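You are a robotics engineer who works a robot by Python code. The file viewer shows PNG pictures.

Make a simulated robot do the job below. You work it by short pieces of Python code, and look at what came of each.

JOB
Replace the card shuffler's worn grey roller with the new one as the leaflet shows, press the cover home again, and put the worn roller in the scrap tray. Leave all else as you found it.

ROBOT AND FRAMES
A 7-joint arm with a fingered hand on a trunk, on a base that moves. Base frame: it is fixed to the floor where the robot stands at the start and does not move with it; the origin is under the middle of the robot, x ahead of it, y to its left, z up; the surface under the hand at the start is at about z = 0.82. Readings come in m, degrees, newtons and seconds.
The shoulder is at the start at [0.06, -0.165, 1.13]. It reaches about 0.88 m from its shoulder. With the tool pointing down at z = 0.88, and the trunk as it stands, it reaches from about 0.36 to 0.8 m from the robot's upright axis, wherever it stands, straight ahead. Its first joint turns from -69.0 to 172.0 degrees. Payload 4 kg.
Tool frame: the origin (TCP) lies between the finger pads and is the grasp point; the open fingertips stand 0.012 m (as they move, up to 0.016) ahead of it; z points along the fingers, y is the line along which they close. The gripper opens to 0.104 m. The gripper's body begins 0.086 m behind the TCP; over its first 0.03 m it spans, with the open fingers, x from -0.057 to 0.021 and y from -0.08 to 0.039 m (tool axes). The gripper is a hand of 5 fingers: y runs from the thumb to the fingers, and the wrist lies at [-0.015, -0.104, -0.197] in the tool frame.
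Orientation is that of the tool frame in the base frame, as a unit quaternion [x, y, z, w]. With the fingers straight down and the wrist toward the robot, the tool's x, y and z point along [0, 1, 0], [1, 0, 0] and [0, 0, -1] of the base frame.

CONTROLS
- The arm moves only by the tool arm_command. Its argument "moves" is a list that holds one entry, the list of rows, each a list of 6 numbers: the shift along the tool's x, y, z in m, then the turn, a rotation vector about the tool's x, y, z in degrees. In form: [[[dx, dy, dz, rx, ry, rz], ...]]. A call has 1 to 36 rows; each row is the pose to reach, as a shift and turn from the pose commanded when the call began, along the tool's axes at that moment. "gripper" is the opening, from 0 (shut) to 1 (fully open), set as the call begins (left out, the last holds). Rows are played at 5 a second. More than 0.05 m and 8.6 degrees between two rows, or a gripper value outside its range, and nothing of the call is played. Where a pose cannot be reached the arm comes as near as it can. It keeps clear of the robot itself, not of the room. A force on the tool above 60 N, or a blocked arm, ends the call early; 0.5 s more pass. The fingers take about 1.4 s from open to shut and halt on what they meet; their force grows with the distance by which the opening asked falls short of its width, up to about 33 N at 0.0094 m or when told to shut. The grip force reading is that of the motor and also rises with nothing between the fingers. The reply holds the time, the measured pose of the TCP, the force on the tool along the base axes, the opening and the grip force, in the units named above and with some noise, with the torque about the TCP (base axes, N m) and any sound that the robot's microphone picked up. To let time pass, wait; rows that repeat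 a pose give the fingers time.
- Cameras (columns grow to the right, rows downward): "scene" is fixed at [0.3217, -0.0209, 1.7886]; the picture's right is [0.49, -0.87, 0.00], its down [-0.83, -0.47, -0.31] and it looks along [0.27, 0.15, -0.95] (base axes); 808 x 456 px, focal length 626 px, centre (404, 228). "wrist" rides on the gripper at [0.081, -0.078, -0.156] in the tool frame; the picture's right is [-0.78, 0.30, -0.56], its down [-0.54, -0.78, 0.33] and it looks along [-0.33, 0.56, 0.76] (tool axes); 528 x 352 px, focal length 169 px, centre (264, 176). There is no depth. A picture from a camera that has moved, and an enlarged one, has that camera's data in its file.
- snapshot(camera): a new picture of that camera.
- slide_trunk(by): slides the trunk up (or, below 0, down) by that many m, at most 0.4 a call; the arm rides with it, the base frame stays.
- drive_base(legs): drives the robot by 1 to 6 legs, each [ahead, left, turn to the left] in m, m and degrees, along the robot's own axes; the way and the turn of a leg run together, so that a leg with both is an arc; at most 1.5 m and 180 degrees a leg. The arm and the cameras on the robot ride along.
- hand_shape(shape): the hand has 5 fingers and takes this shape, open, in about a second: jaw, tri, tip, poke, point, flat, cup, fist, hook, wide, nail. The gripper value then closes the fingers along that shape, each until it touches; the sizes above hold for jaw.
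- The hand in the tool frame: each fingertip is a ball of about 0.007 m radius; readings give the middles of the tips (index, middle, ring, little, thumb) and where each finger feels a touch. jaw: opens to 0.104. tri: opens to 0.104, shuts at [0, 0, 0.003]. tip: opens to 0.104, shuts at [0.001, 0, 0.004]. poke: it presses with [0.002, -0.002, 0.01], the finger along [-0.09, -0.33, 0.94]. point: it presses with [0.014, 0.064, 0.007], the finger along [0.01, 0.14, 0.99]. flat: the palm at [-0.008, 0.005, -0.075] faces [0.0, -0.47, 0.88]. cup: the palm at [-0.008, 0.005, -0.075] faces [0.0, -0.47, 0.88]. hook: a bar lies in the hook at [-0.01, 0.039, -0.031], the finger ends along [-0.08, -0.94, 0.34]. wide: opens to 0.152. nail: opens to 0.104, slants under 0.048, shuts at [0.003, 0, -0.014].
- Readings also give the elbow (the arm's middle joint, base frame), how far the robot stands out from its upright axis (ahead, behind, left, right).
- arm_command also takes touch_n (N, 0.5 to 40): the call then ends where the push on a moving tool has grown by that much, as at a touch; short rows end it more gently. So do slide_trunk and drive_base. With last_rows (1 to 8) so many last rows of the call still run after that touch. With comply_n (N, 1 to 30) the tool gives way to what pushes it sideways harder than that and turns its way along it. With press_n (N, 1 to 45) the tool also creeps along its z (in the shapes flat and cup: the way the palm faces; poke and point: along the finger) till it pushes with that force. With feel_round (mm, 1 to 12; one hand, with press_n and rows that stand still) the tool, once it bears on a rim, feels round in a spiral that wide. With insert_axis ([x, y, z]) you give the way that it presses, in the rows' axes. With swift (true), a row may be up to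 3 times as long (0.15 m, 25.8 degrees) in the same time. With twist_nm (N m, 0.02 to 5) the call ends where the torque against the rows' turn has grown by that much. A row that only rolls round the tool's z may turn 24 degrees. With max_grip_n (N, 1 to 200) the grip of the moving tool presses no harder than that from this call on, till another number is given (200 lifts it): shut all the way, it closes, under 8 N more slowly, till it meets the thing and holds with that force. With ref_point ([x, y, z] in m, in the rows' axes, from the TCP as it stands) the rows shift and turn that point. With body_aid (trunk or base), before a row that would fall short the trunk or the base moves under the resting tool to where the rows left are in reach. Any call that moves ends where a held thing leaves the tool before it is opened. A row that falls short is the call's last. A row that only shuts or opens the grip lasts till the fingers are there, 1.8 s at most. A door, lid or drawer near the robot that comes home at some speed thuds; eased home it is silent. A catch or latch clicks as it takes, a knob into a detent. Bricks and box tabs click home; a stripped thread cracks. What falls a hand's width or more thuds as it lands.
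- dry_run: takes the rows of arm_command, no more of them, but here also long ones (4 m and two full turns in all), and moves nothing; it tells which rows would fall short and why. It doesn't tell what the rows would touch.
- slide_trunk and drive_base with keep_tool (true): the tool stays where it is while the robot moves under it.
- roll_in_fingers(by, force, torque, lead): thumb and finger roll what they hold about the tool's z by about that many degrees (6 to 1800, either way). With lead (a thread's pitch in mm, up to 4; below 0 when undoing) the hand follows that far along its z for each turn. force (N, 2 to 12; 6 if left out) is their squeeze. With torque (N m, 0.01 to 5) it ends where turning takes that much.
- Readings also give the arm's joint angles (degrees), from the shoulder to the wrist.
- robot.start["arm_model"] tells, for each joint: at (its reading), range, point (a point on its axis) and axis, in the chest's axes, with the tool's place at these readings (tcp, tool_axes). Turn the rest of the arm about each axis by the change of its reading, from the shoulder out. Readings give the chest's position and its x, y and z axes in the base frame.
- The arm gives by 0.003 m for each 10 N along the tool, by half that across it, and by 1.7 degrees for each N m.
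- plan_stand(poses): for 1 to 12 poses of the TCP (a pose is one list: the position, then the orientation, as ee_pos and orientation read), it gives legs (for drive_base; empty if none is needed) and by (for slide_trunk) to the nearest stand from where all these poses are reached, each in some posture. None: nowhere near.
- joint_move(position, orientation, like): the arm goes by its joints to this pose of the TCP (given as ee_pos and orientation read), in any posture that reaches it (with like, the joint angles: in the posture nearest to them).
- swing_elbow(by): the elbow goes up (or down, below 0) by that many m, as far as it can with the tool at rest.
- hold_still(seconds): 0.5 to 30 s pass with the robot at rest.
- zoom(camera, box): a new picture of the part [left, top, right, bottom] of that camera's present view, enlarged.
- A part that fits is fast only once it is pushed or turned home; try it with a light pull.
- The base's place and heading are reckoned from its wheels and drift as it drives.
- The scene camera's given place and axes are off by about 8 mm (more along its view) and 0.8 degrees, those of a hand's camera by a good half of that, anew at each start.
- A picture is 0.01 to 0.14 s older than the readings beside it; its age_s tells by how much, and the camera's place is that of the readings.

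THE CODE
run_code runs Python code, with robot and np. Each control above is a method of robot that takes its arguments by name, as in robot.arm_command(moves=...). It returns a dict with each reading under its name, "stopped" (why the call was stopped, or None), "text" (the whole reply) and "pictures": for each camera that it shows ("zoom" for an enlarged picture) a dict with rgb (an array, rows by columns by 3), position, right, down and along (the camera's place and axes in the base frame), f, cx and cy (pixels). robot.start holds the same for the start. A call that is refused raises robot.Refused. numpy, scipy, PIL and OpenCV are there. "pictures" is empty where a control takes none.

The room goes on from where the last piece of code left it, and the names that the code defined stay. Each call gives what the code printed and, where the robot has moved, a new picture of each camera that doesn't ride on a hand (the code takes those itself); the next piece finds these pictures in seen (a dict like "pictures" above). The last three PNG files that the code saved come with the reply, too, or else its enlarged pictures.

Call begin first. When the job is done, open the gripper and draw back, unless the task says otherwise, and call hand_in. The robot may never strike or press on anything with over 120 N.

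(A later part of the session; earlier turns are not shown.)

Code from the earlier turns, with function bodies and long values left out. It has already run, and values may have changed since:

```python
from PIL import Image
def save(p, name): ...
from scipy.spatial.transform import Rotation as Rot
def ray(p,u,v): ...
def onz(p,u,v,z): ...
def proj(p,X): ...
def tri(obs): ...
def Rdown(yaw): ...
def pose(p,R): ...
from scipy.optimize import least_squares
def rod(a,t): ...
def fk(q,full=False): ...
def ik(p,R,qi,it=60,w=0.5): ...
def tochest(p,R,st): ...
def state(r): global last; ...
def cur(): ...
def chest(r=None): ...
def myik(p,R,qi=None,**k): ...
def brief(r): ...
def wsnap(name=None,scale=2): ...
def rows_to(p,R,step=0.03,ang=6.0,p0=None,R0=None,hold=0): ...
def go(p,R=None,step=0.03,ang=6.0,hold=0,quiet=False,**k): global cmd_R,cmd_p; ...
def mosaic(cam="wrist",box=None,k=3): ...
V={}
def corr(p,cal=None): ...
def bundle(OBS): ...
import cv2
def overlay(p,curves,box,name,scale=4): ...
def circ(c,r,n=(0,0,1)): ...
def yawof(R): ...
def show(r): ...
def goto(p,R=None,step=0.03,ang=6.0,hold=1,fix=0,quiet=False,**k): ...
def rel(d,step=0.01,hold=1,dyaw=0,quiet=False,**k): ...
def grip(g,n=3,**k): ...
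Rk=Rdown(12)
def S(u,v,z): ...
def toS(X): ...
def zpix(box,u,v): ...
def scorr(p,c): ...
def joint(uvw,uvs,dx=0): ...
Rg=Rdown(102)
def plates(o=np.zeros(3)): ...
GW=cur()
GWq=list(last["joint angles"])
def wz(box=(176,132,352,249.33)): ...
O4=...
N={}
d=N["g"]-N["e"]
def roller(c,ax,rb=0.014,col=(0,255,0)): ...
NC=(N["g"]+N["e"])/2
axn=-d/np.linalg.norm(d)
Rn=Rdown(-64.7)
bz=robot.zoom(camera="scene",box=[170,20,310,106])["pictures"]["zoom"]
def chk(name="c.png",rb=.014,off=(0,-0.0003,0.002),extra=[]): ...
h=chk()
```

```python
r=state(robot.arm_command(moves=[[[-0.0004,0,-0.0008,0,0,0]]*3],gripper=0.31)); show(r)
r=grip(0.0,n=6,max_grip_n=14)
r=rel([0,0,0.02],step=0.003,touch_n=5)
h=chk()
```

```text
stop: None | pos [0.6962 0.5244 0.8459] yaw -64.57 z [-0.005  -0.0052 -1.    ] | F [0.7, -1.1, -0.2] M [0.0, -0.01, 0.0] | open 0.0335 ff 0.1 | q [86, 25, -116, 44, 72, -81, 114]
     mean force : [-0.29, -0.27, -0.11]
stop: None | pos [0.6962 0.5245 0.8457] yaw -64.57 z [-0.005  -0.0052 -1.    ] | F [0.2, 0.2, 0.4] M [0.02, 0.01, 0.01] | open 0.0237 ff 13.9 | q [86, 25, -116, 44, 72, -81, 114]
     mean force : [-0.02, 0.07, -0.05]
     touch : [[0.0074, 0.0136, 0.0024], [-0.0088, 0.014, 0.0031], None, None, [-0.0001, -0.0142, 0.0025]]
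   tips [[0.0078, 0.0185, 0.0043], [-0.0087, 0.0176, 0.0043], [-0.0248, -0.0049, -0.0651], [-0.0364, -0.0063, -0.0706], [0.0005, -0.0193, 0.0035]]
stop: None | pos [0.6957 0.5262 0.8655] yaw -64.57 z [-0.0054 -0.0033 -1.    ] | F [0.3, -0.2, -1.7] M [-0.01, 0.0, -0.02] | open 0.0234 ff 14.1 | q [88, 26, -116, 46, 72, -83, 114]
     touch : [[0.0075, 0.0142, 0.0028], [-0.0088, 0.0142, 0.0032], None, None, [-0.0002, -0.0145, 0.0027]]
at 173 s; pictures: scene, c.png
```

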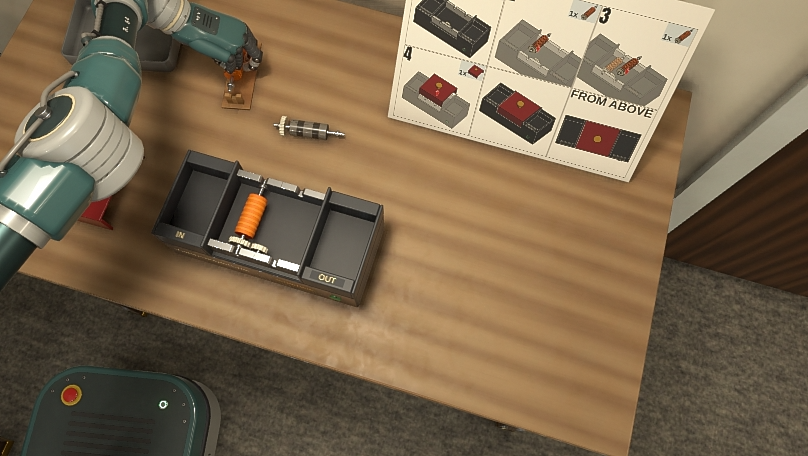

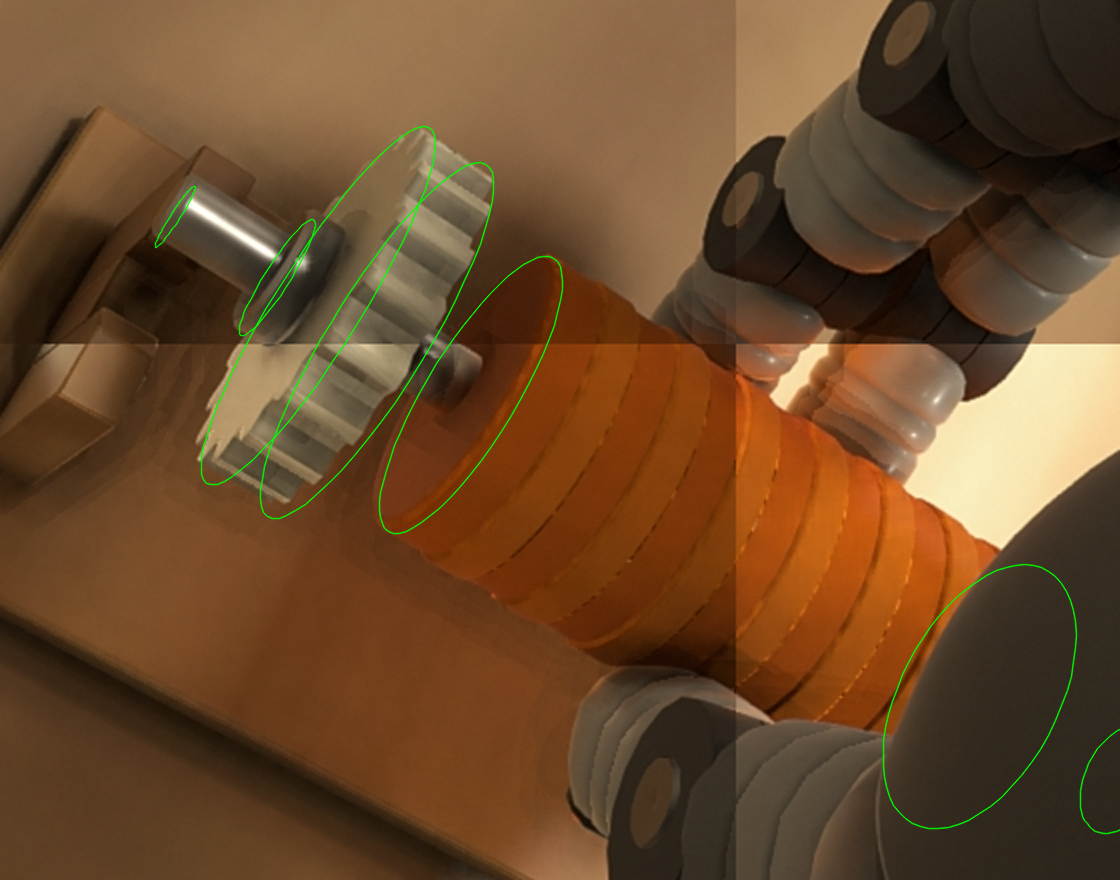

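```python
p,R=cur()
r=goto([p[0],p[1],1.0],Rn,step=0.015)
r=goto([0.60,0.42,1.01],Rdown(20),step=0.02,ang=4)
r=goto([GW[0][0],GW[0][1],1.0],Rg,step=0.02,ang=4)
print(GWq)
r=goto([GW[0][0],GW[0][1],0.95],GW[1],step=0.01,touch_n=4,hold=2)
r=goto([0.4816,0.2712,0.937],GW[1],step=0.004,touch_n=3,hold=2)
V["i1"]=mosaic(box=[176,132,352,308],k=6); save(V["i1"],"t.png")
bz=robot.zoom(camera="scene",box=[200,160,360,290])["pictures"]["zoom"]; save(bz,"z.png")
```

```text
stop: None | pos [0.6947 0.5249 1.0007] yaw -64.46 z [ 0.0015  0.0024 -1.    ] | F [0.1, 0.0, -0.2] M [0.0, 0.03, 0.01] | open 0.0233 ff 14.2 | q [101, 30, -115, 54, 74, -93, 110]
     touch : [[0.0075, 0.0132, 0.0032], [-0.0092, 0.0147, 0.0024], None, None, [-0.0006, -0.0141, 0.0014]]
stop: None | pos [0.5994 0.4216 1.0089] yaw 19.95 z [ 0.0044 -0.0007 -1.    ] | F [-0.3, -0.1, -0.4] M [0.0, 0.0, -0.05] | open 0.0239 ff 13.5 | q [115, 78, -116, 100, 76, -55, 32]
     touch : [[0.0076, 0.0127, 0.0038], [-0.0089, 0.0138, 0.0025], None, None, [-0.0012, -0.0145, 0.002]]
stop: None | pos [0.481  0.271  1.0013] yaw 102.06 z [-0.0088  0.0071 -0.9999] | F [0.0, -0.4, 0.0] M [0.0, -0.01, 0.03] | open 0.0243 ff 13.9 | q [110, 92, -108, 81, 126, -91, -87]
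     touch : [[0.0084, 0.0125, 0.0033], [-0.0085, 0.0123, 0.002], None, None, [0.0006, -0.0142, 0.0017]]
[105.7, 90.1, -121.4, 79.6, 130.6, -76.8, -98.5]
stop: None | pos [0.4824 0.2692 0.9491] yaw 101.93 z [ 0.0044 -0.0036 -1.    ] | F [1.0, 0.7, -1.6] M [-0.01, 0.0, 0.0] | open 0.0237 ff 13.8 | q [105, 92, -111, 81, 127, -84, -92]
     mean force : [-0.2, -0.41, -0.86]
     touch : [[0.0091, 0.014, 0.0028], [-0.0091, 0.0131, 0.0016], None, None, [0.0009, -0.0138, 0.002]]
stop: None | pos [0.4812 0.2715 0.9374] yaw 102.51 z [ 0.0093 -0.0111 -0.9999] | F [-0.2, -0.7, -1.6] M [-0.02, -0.03, 0.0] | open 0.0232 ff 13.8 | q [104, 92, -112, 82, 127, -82, -94]
     mean force : [0.22, 0.33, -0.71]
     touch : [[0.0084, 0.0135, 0.0032], [-0.0092, 0.0126, 0.0021], None, None, [0.0009, -0.0135, 0.003]]
tile mismatch 0 2 0.0 0.5
tile mismatch 1 2 0.20000000000004547 0.5
at 189 s; pictures: scene, t.png, z.png
```

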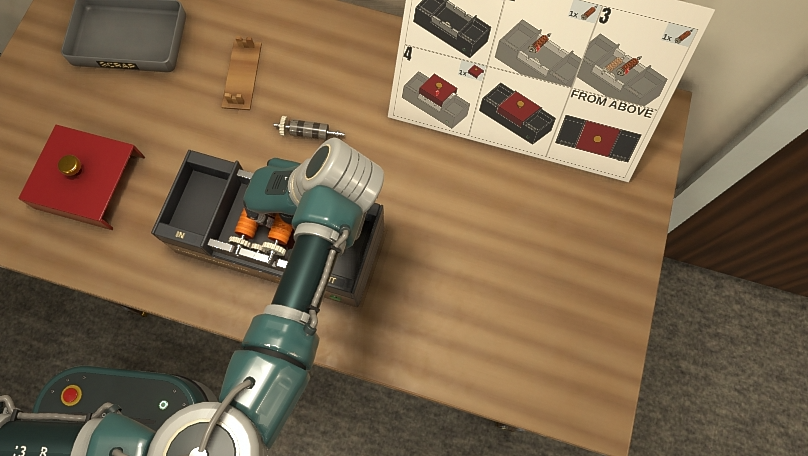

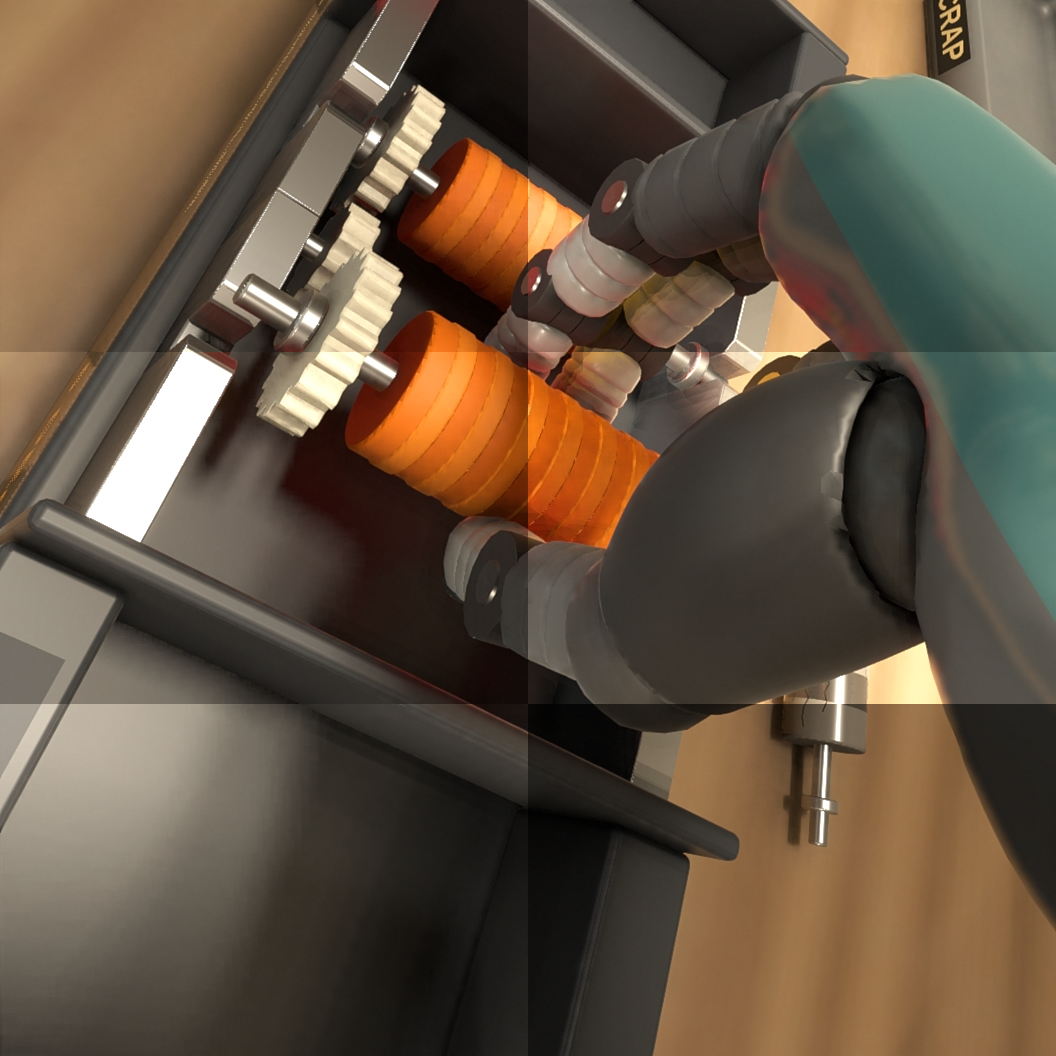

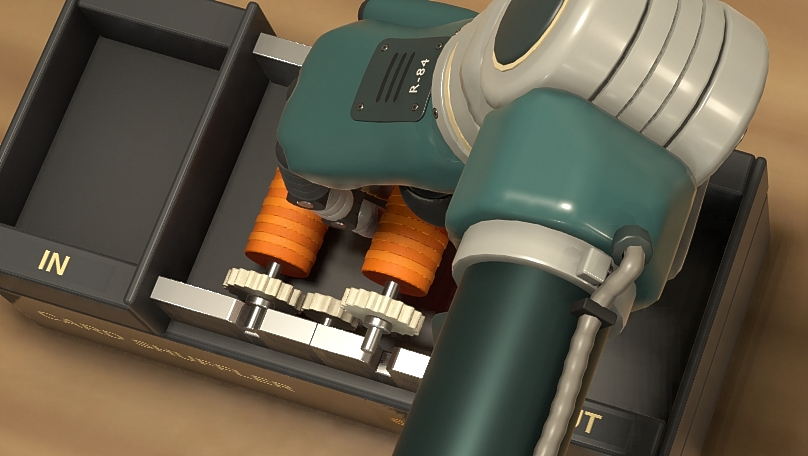

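```python
def halfR(R):
    p0,R0=cur(); return R0@Rot.from_rotvec(0.5*Rot.from_matrix(R0.T@R).as_rotvec()).as_matrix()
r=goto([0.4816,0.2712,0.9302],halfR(GW[1]),step=0.003,touch_n=3,hold=3)
V["i2"]=mosaic(box=[176,132,352,308],k=6)
def cmp(a,b,name="t.png"):
    ga=cv2.cvtColor(a["rgb"],cv2.COLOR_RGB2GRAY); gb=cv2.cvtColor(b["rgb"],cv2.COLOR_RGB2GRAY)
    Image.fromarray(np.dstack([ga,gb,gb])).save(name)
cmp(V["h4"],V["i2"])
```

```text
stop: None | pos [0.4816 0.2716 0.9301] yaw 102.52 z [ 0.0044 -0.0035 -1.    ] | F [0.3, 0.2, -0.4] M [0.0, -0.02, 0.0] | open 0.0232 ff 14.3 | q [103, 91, -113, 81, 128, -81, -95]
     mean force : [-0.46, -0.18, -0.58]
     touch : [[0.0082, 0.0126, 0.0031], [-0.0093, 0.0128, 0.0016], None, None, [-0.0006, -0.014, 0.0033]]
tile mismatch 0 2 0.0 0.5
tile mismatch 1 2 0.20000000000004547 0.5
at 191 s; pictures: scene, t.png
```

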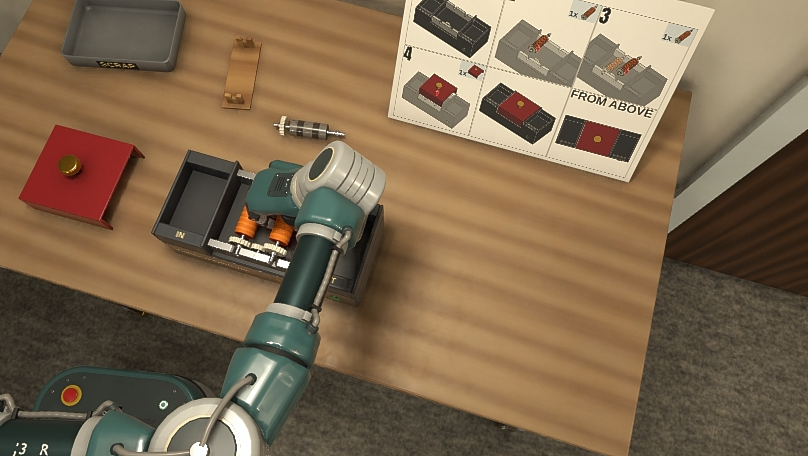

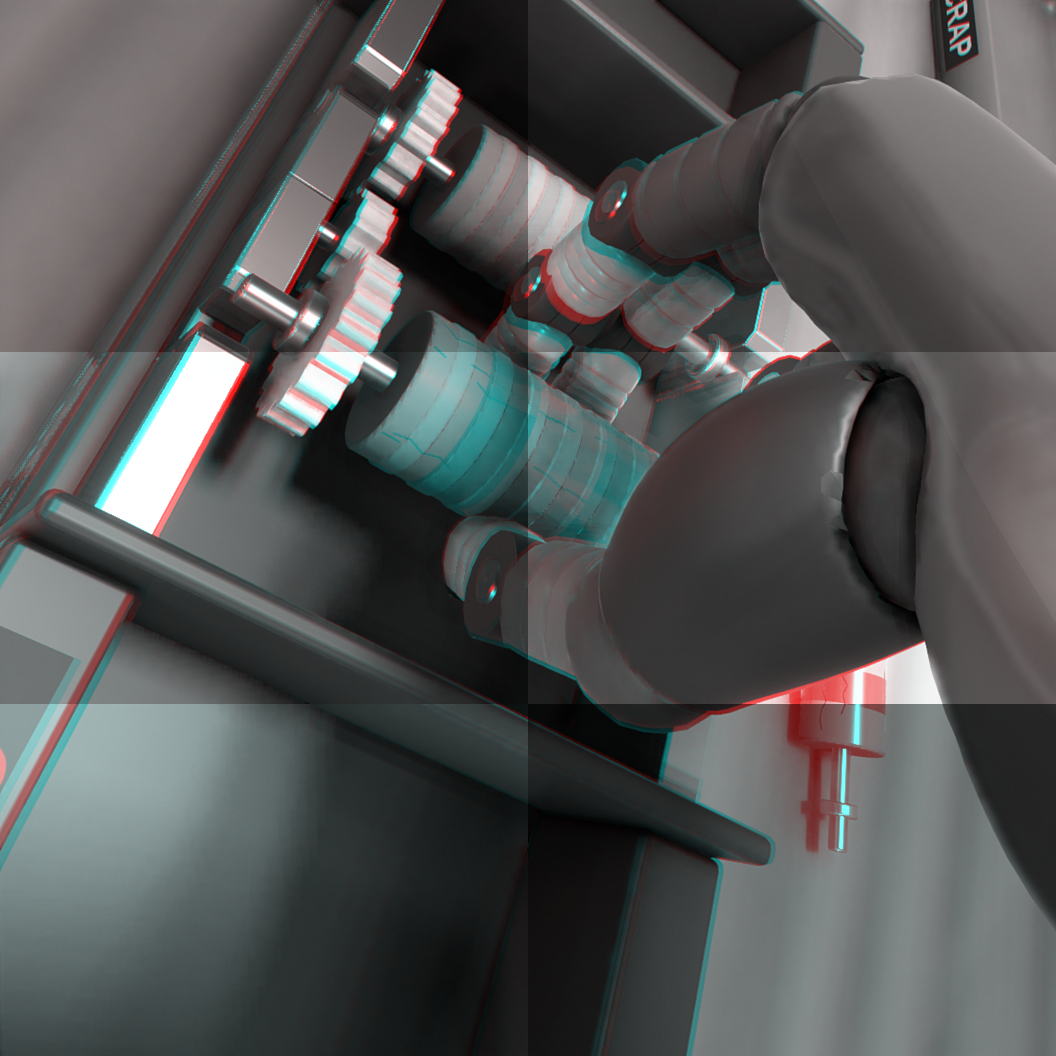

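```python
rows=[[0.0005,0,0.0015*(i+1),0,0,0] for i in range(14)]
r=state(robot.arm_command(moves=[rows],touch_n=2.5)); show(r); print(toS(cur()[0]))
V["i3"]=mosaic(box=[176,132,352,308],k=6); save(V["i3"],"a.png")
cmp(V["h3"],V["i3"])
```

```text
stop: stopped in row 14: the force on the tool changed by as much as was asked; the commanded pose now lies on the row's line, as far along as the tool got | pos [0.4822 0.272  0.9123] yaw 102.52 z [ 0.0044 -0.0035 -1.    ] | F [0.3, 0.3, -0.4] M [-0.02, 0.01, 0.05] | open 0.0237 ff 13.9 | q [100, 90, -114, 80, 130, -79, -97]
     touch : [[0.0078, 0.013, 0.0017], [-0.0077, 0.0133, 0.0017], None, None, [-0.0001, -0.0141, 0.0021]]
     stopped in row 14 : the force on the tool changed by as much as was asked; the commanded pose now lies on the row's line, as far along as the tool got
[ 0.0011 -0.0284  0.9123]
tile mismatch 0 2 0.0 0.5
tile mismatch 1 2 0.20000000000004547 0.5
at 194 s; pictures: scene, a.png, t.png
```

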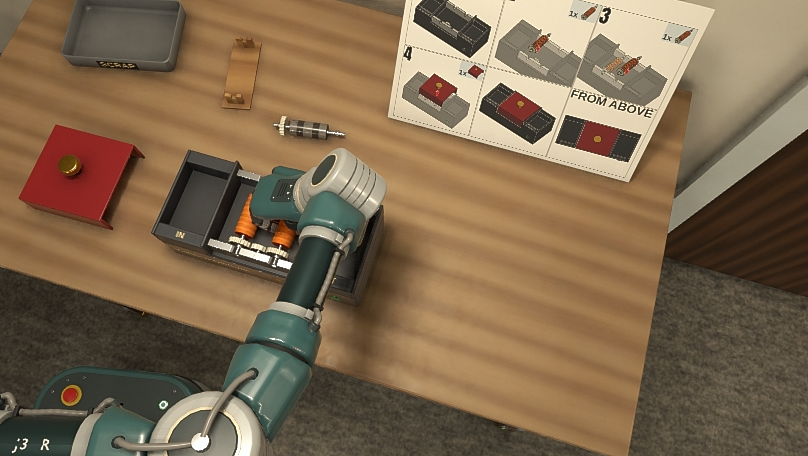

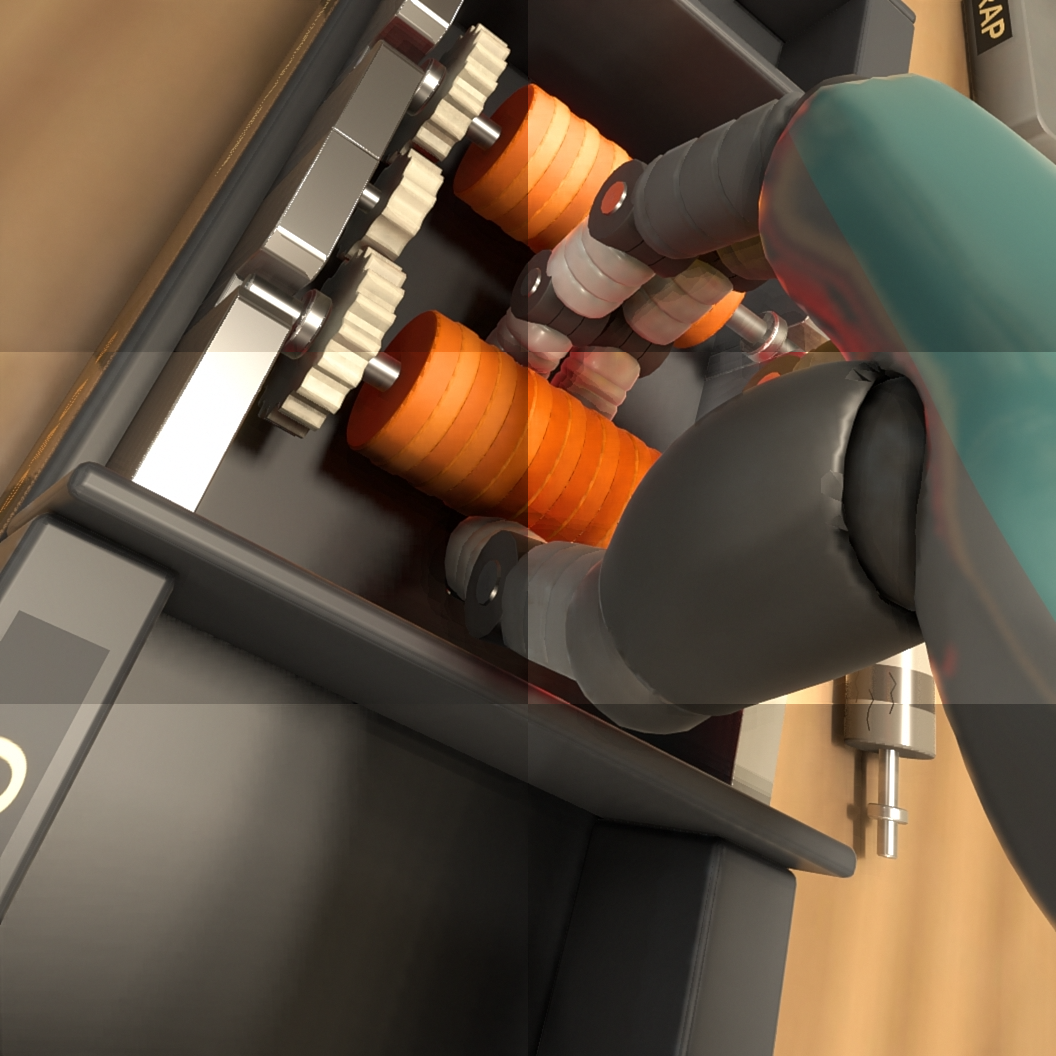

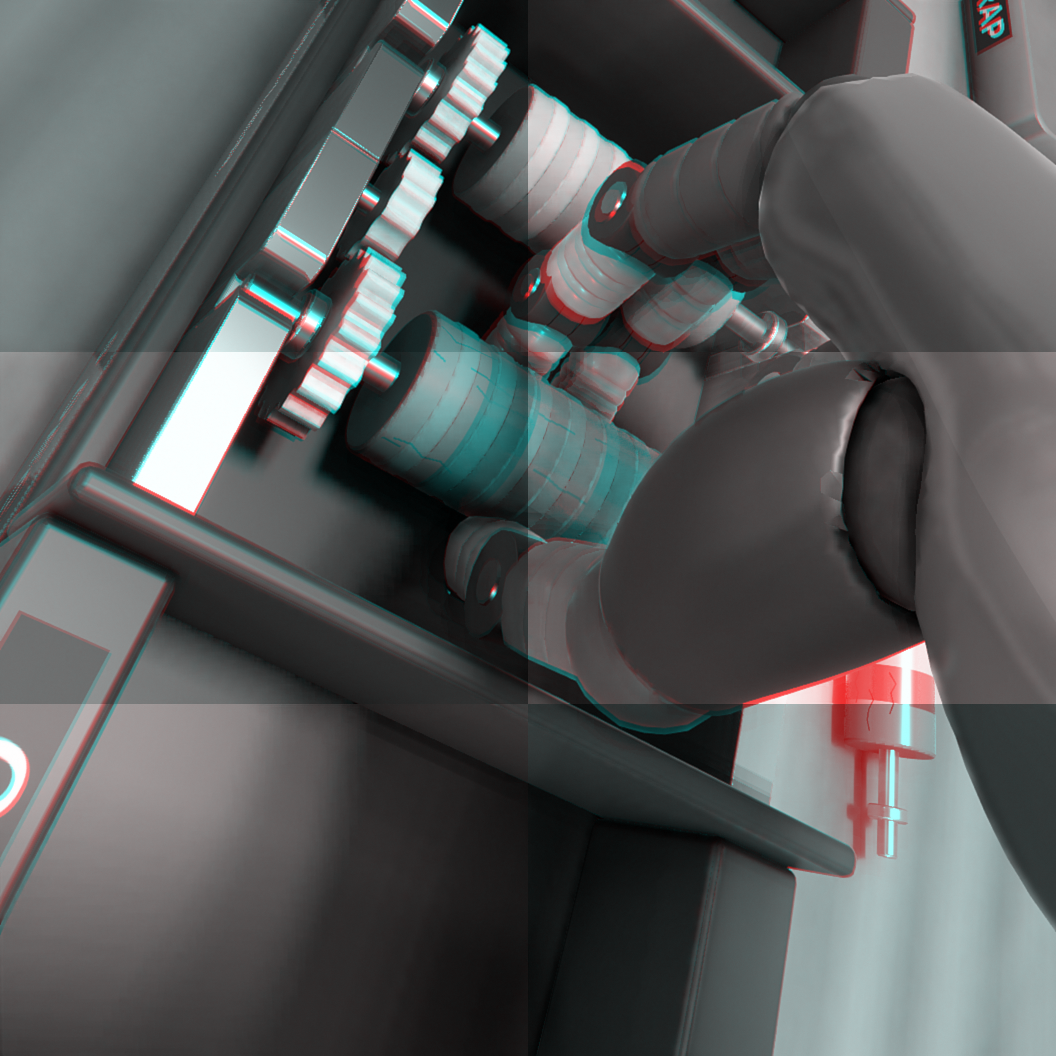

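```python
r=state(robot.arm_command(moves=[[[0,0,0.001,0,0,0]]*3])); show(r)
r=grip(0.295,n=5)
r=state(robot.arm_command(moves=[[[0,0,-0.002*(i+1),0,0,0] for i in range(8)]],touch_n=4)); show(r)
if not r["stopped"]:
    r=rel([0,0,0.08],step=0.012,touch_n=4)
    r=goto([0.53,0.33,1.03],Rdown(102),hold=3)
    V["g2"]=mosaic(box=[0,88,396,352],k=4); overlay(V["g2"],[],(440,320,1000,760),"a.png",scale=2)
    r=goto([0.52,0.24,1.03],Rk,hold=3)
    V["f2"]=mosaic(box=[0,88,396,352],k=4); overlay(V["f2"],[],(420,330,980,820),"b.png",scale=2)
```

```text
stop: None | pos [0.482  0.2721 0.912 ] yaw 102.52 z [ 0.0044 -0.0035 -1.    ] | F [0.4, -0.6, 2.7] M [-0.04, 0.02, 0.01] | open 0.0237 ff 14.1 | q [100, 91, -114, 80, 130, -78, -97]
     mean force : [0.77, -1.16, 2.5]
     touch : [[0.0081, 0.0129, 0.0024], [-0.0083, 0.0121, 0.0009], None, None, [-0.0001, -0.0135, 0.0015]]
stop: None | pos [0.4819 0.2714 0.9115] yaw 102.52 z [ 0.0044 -0.0035 -1.    ] | F [0.0, 0.9, 0.5] M [0.0, 0.0, -0.01] | open 0.0302 ff 0.0 | q [100, 90, -114, 80, 130, -78, -97]
     mean force : [-0.17, 0.01, 0.67]
     touch : [None, [-0.0082, 0.0464, -0.0098], None, None, [0.0004, -0.0436, -0.0273]]
   tips [[0.0085, 0.0203, 0.0046], [-0.0088, 0.0209, 0.0028], [-0.0247, -0.0039, -0.0646], [-0.0369, -0.0047, -0.0701], [-0.001, -0.022, 0.0035]]
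stop: None | pos [0.4815 0.2717 0.9276] yaw 102.52 z [ 0.0044 -0.0035 -1.    ] | F [0.2, -0.2, 0.7] M [0.01, 0.0, 0.0] | open 0.0317 ff 0.0 | q [102, 91, -112, 81, 129, -81, -95]
stop: None | pos [0.483  0.2704 1.0038] yaw 102.52 z [ 0.0044 -0.0035 -1.    ] | F [0.1, 0.0, 0.2] M [0.0, -0.02, 0.01] | open 0.032 ff 0.2 | q [106, 92, -103, 82, 126, -92, -87]
stop: None | pos [0.5297 0.3331 1.0324] yaw 101.93 z [ 0.0002 -0.002  -1.    ] | F [0.2, -0.5, -0.4] M [0.0, -0.01, -0.02] | open 0.032 ff 0.1 | q [105, 81, -100, 76, 128, -90, -82]
     mean force : [0.07, 0.28, 0.04]
stop: None | pos [0.5191 0.2374 1.0299] yaw 11.93 z [ 0.0007  0.0072 -1.    ] | F [-1.2, 0.1, -0.9] M [0.0, 0.0, 0.0] | open 0.032 ff 0.1 | q [105, 106, -94, 106, 81, -65, 13]
     mean force : [-0.04, -0.07, 0.37]
at 208 s; pictures: scene, a.png, b.png
```

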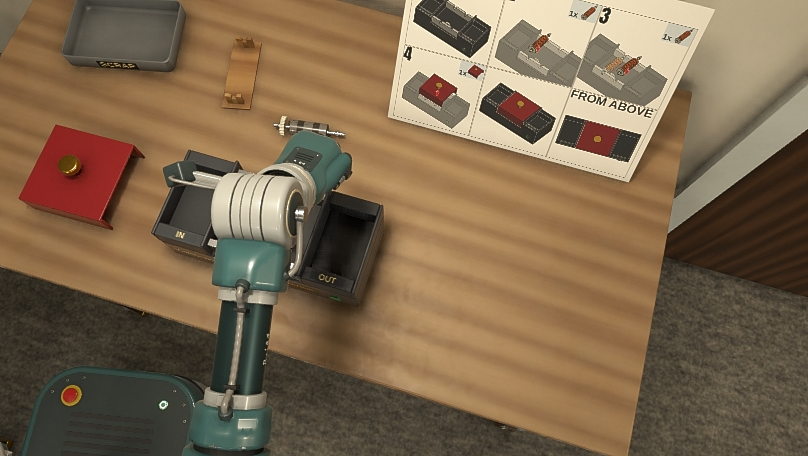

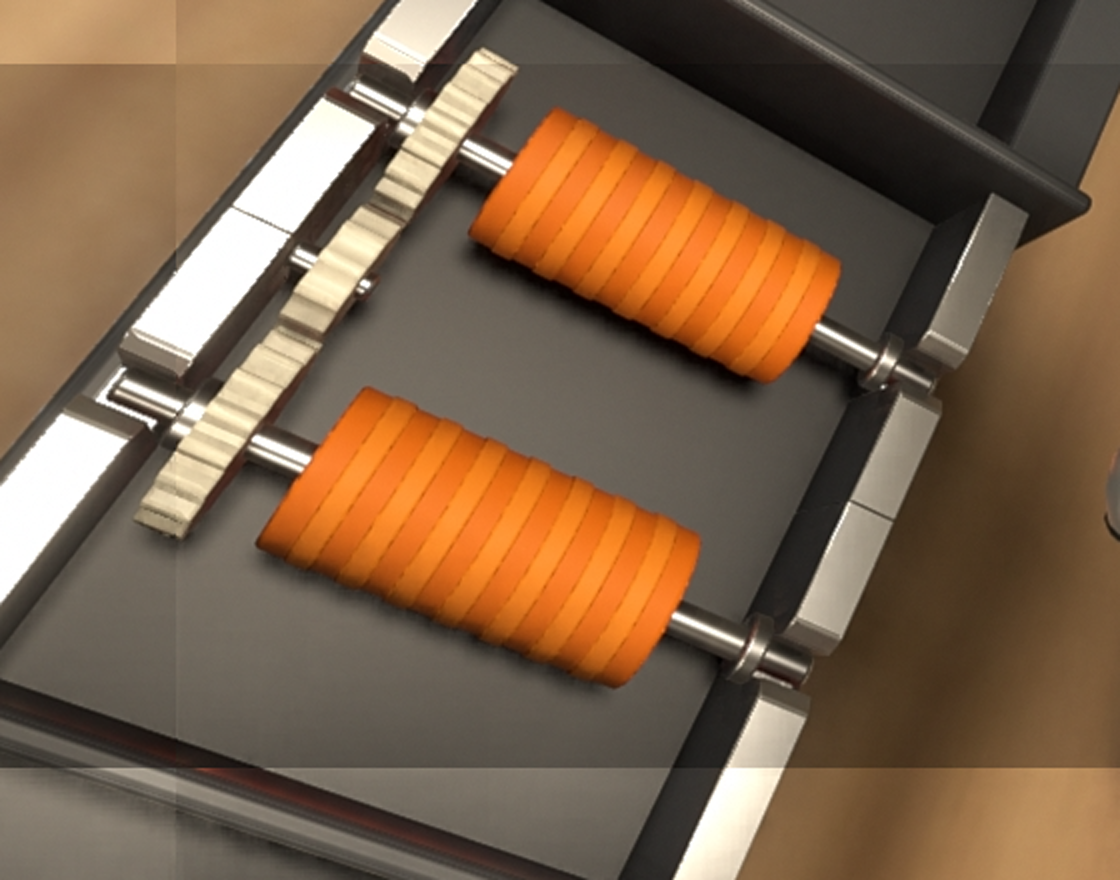

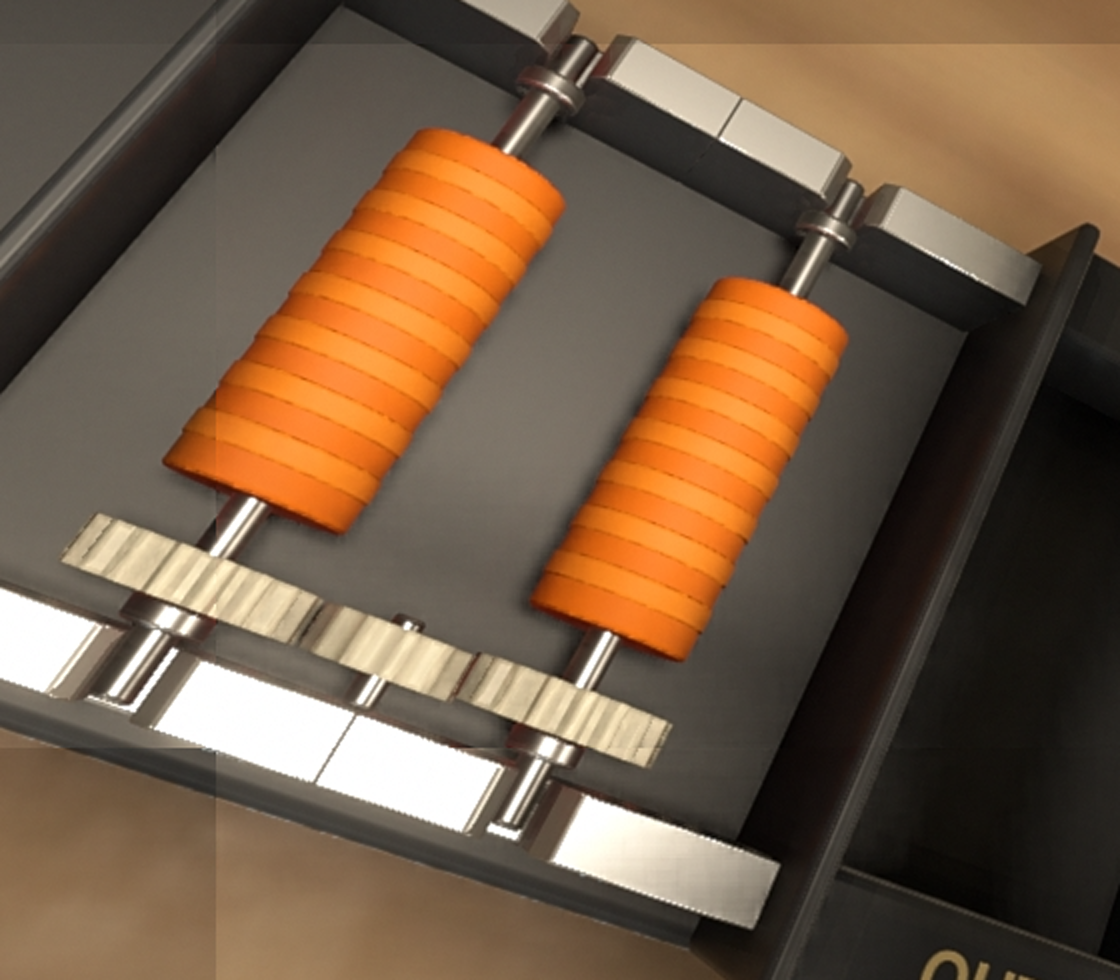

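```python
r=goto([0.40,0.63,1.04],Rk,gripper=0.55)
r=goto([0.40,0.63,0.93],Rk,step=0.02,hold=3)
V["p1"]=mosaic(box=[132,88,396,352],k=4); save(V["p1"],"a.png")
HU,HV=0.0665,0.0682
CM=dict(FL=np.array([-HU,HV,0]),FR=np.array([-HU,-HV,0]),BL=np.array([HU,HV,0]),BR=np.array([HU,-HV,0]),knob=np.array([0,0,0.029]))
def pnp(view,obs,level=False,z=None):
    c=corr(view)
    def pose_(x): return x[:3],Rot.from_euler('z',x[5]).as_matrix()@Rot.from_rotvec([x[3],x[4],0]).as_matrix()
    def f(x):
        t,R=pose_(x); e=[proj(c,t+R@CM[k])-uv for k,uv in obs.items()]
        return np.r_[np.ravel(e),(x[3:5]*3000 if level else [])]
    s=least_squares(f,np.r_[view["tcp"]-[0,0,0.03],0,0,np.radians(12)]); t,R=pose_(s.x)
    print("centre",t,"tilt",np.degrees(s.x[3:5]),"yaw %.2f"%np.degrees(s.x[5]),"res",np.round(s.fun,1),"in tool",view["R"].T@(t-view["tcp"]))
    return t,R
pnp(V["p0"],dict(BL=(799,364),BR=(1027,488),FR=(940,759),FL=(629,654),knob=(891,547)),level=True)
pnp(V["k0"],dict(BL=(382,222),FR=(594,821),FL=(130,635),knob=(537,486)),level=True)
pnp(V["k4"],dict(BL=(373,235),BR=(665,430),FR=(592,815),FL=(135,650)),level=True)
pnp(V["k3"],dict(BL=(895,237),BR=(1187,428),FR=(1128,812),FL=(666,657)))
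```

```text
stop: None | pos [0.3991 0.6305 1.0378] yaw 11.93 z [ 0.0028  0.0003 -1.    ] | F [0.7, -0.3, 0.8] M [0.04, 0.02, -0.03] | open 0.0564 ff 0.0 | q [105, 52, -97, 133, 63, -90, 93]
stop: None | pos [0.4004 0.6287 0.9295] yaw 12.02 z [ 0.0003 -0.0028 -1.    ] | F [0.5, 0.5, -0.5] M [0.02, 0.0, 0.0] | open 0.0564 ff 0.0 | q [93, 52, -106, 132, 45, -83, 100]
     mean force : [0.05, 0.17, -0.26]
centre [0.4002 0.6275 0.8673] tilt [0.0009 0.0005] yaw 13.62 res [-0.4  0.1  0.7 -0.5  0.4  0.4  0.4 -0.7 -1.1  0.7  0.   0. ] in tool [-0.0035 -0.0021  0.1614]
centre [0.4745 0.2998 0.9388] tilt [ 0.0019 -0.0009] yaw 12.11 res [ 0.7  0.4  1.   0.2 -0.1 -0.  -1.4 -0.5  0.1 -0. ] in tool [0.0005 0.0002 0.0256]
centre [0.3996 0.6285 0.8667] tilt [ 0.0016 -0.0007] yaw 13.44 res [-0.8  0.7  0.5 -0.3  0.3  0.4  0.1 -0.6  0.1 -0. ] in tool [-0.0013 -0.0006  0.0314]
centre [0.3993 0.6288 0.8832] tilt [0.7555 2.2982] yaw 14.38 res [-0.5 -0.1  0.  -0.6 -0.4  0.7  0.6 -0.2] in tool [-0.0007 -0.0008  0.0302]
at 214 s; pictures: scene, a.png
```

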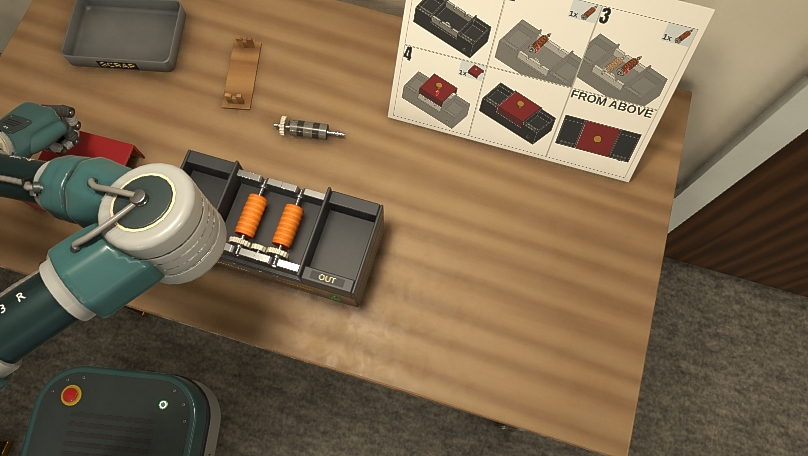

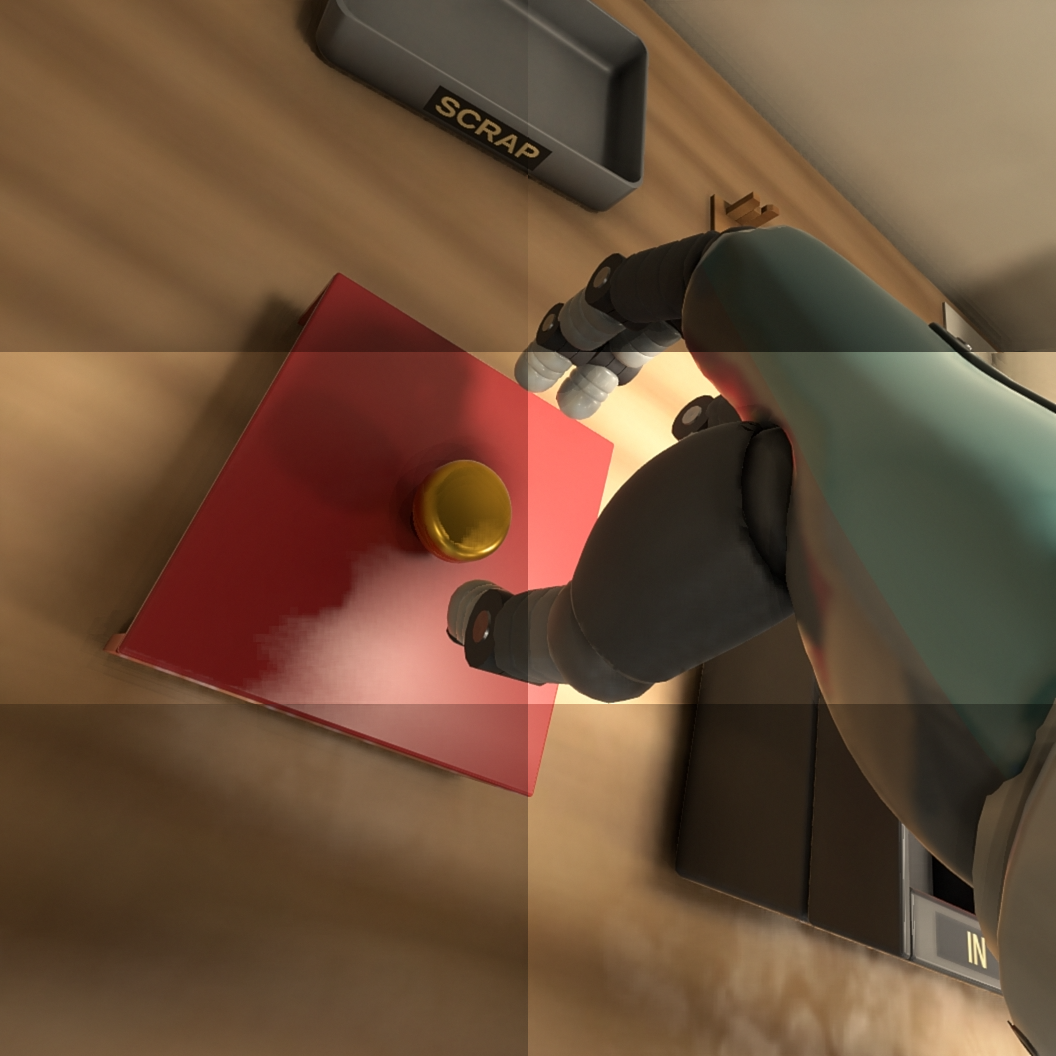

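```python
t,R=pnp(V["p1"],dict(BL=(338,273),BR=(614,443),FR=(531,795),FL=(119,653)),level=True)
Rc=Rdown(13.5)
G2=np.array([t[0],t[1],t[2]+0.0195])-0.0003*Rc[:,1]
r=goto(G2+[0,0,0.015],Rc,step=0.008,hold=2)
r=goto(G2,halfR(Rc),step=0.004,touch_n=3,hold=3)
r=grip(0.0,n=6,max_grip_n=16)
r=rel([0,0,0.03],step=0.005,hold=3)
V["c1"]=mosaic(box=[132,88,396,352],k=4); save(V["c1"],"a.png")
```

```text
centre [0.4001 0.6294 0.8678] tilt [ 0.0017 -0.0023] yaw 13.61 res [-1.6  0.4 -0.1  1.2  1.6  0.3  0.  -1.2  0.1 -0.1] in tool [ 0.001  -0.0002  0.0617]
stop: None | pos [0.3999 0.6296 0.9042] yaw 13.40 z [-0.004  -0.0019 -1.    ] | F [0.7, -0.2, -0.4] M [0.01, 0.0, -0.01] | open 0.0564 ff 0.0 | q [90, 51, -109, 131, 41, -81, 100]
     mean force : [0.52, -0.15, -0.05]
stop: None | pos [0.3984 0.6312 0.8863] yaw 13.81 z [-0.0028 -0.0003 -1.    ] | F [-0.4, 0.2, -1.2] M [-0.01, 0.03, 0.02] | open 0.0564 ff 0.2 | q [88, 51, -110, 130, 38, -79, 101]
     mean force : [0.38, 0.06, -0.21]
stop: None | pos [0.3985 0.6312 0.886 ] yaw 13.81 z [-0.0028 -0.0003 -1.    ] | F [0.3, -0.4, 0.6] M [-0.02, -0.04, 0.04] | open 0.0161 ff 11.4 | q [88, 51, -110, 130, 37, -80, 101]
     mean force : [0.01, 0.01, 0.0]
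     touch : [[0.0047, 0.012, -0.0065], [-0.0074, 0.009, 0.0015], None, None, [-0.0008, -0.0132, -0.008]]
   tips [[0.0077, 0.0078, 0.0036], [-0.008, 0.0129, 0.0034], [-0.0252, -0.0078, -0.0634], [-0.0355, -0.0071, -0.0697], [0.0009, -0.0155, 0.0025]]
stop: None | pos [0.3993 0.632  0.9166] yaw 13.81 z [-0.0028 -0.0003 -1.    ] | F [0.4, -0.2, -2.0] M [0.04, 0.03, 0.04] | open 0.0109 ff 16.2 | q [92, 52, -108, 132, 42, -81, 99]
     mean force : [-0.12, 0.08, -1.99]
     touch : [[0.0084, 0.0089, -0.0042], [-0.007, 0.0098, 0.0024], None, None, [0.0005, -0.0137, -0.0025]]
at 222 s; pictures: scene, a.png
```

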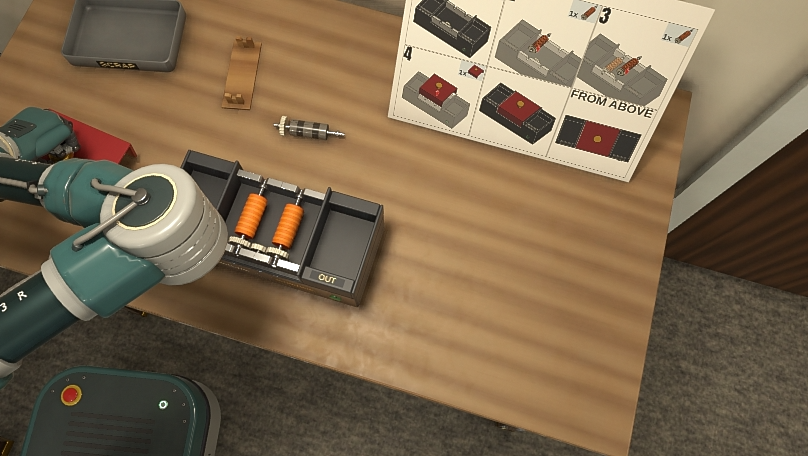

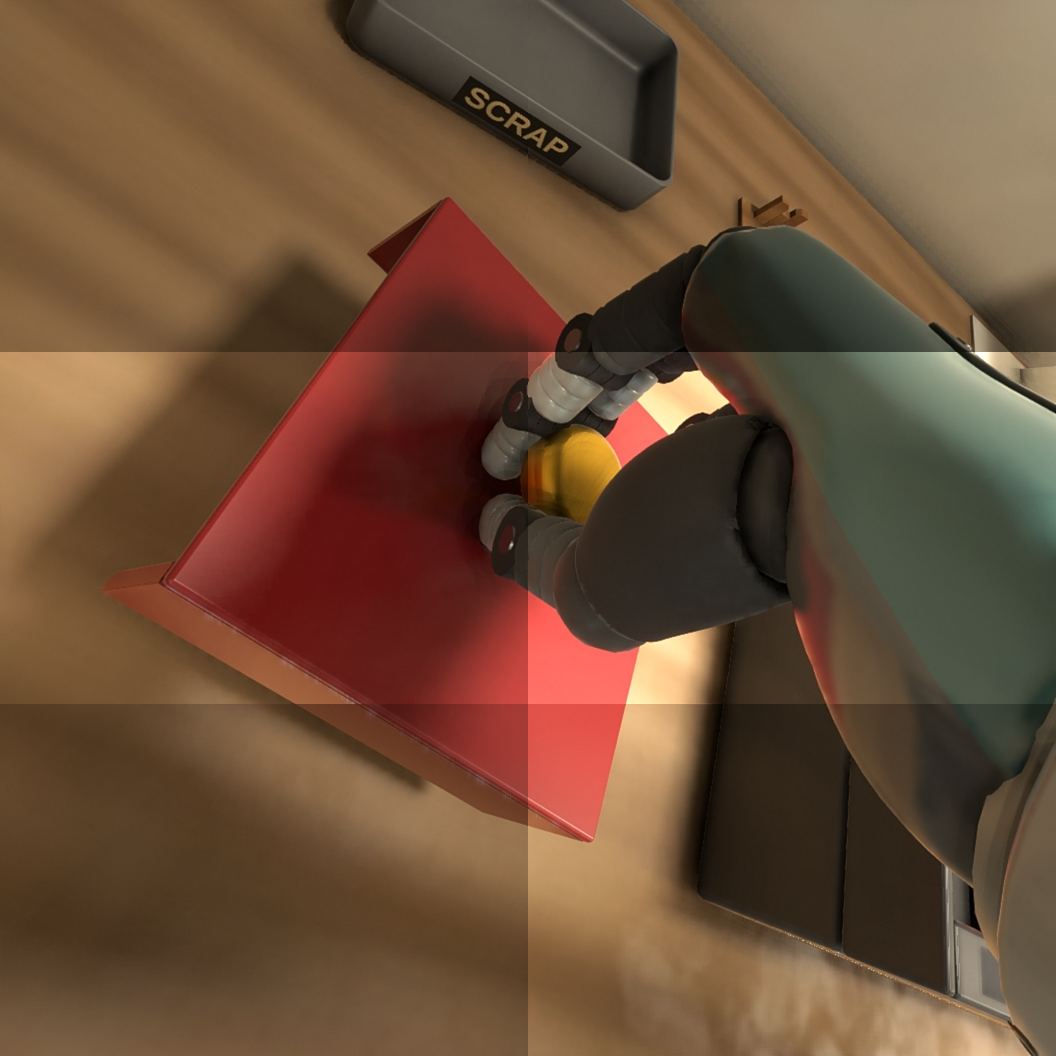

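```python
pnp(V["c1"],dict(BL=(447,198),FR=(593,841),FL=(167,579),knob=(580,472)))
p,R=cur()
r=goto([p[0],p[1],0.8865],R,step=0.003,touch_n=4)
for i in range(8):
    if cur()[0][2]<0.887: break
    r=state(robot.arm_command(moves=[[[0,0,0.001,0,0,0],[0,0,0.002,0,0,0],[0,0,0.002,0,0,0],[0,0,0.002,0,0,0]]])); show(r)
    if r["stopped"] or r["mean force"][2]>4: break
V["c2"]=mosaic(box=[132,88,396,352],k=4); save(V["c2"],"a.png")
```

```text
centre [0.4022 0.628  0.9017] tilt [8.1637 4.0528] yaw 7.69 res [-3.3  0.7  0.9 -2.5 -1.8 -2.7  4.4  5.6] in tool [-0.0046  0.0019  0.0149]
stop: None | pos [0.3994 0.6299 0.8865] yaw 13.81 z [ 0.0003 -0.0028 -1.    ] | F [0.1, 0.9, 0.7] M [-0.1, -0.11, 0.0] | open 0.0119 ff 15.8 | q [88, 51, -109, 130, 37, -80, 101]
     touch : [[0.0066, 0.0088, -0.0078], [-0.0091, 0.0083, 0.0032], None, None, [-0.0001, -0.0131, -0.0045]]
at 224 s; pictures: scene, a.png
```

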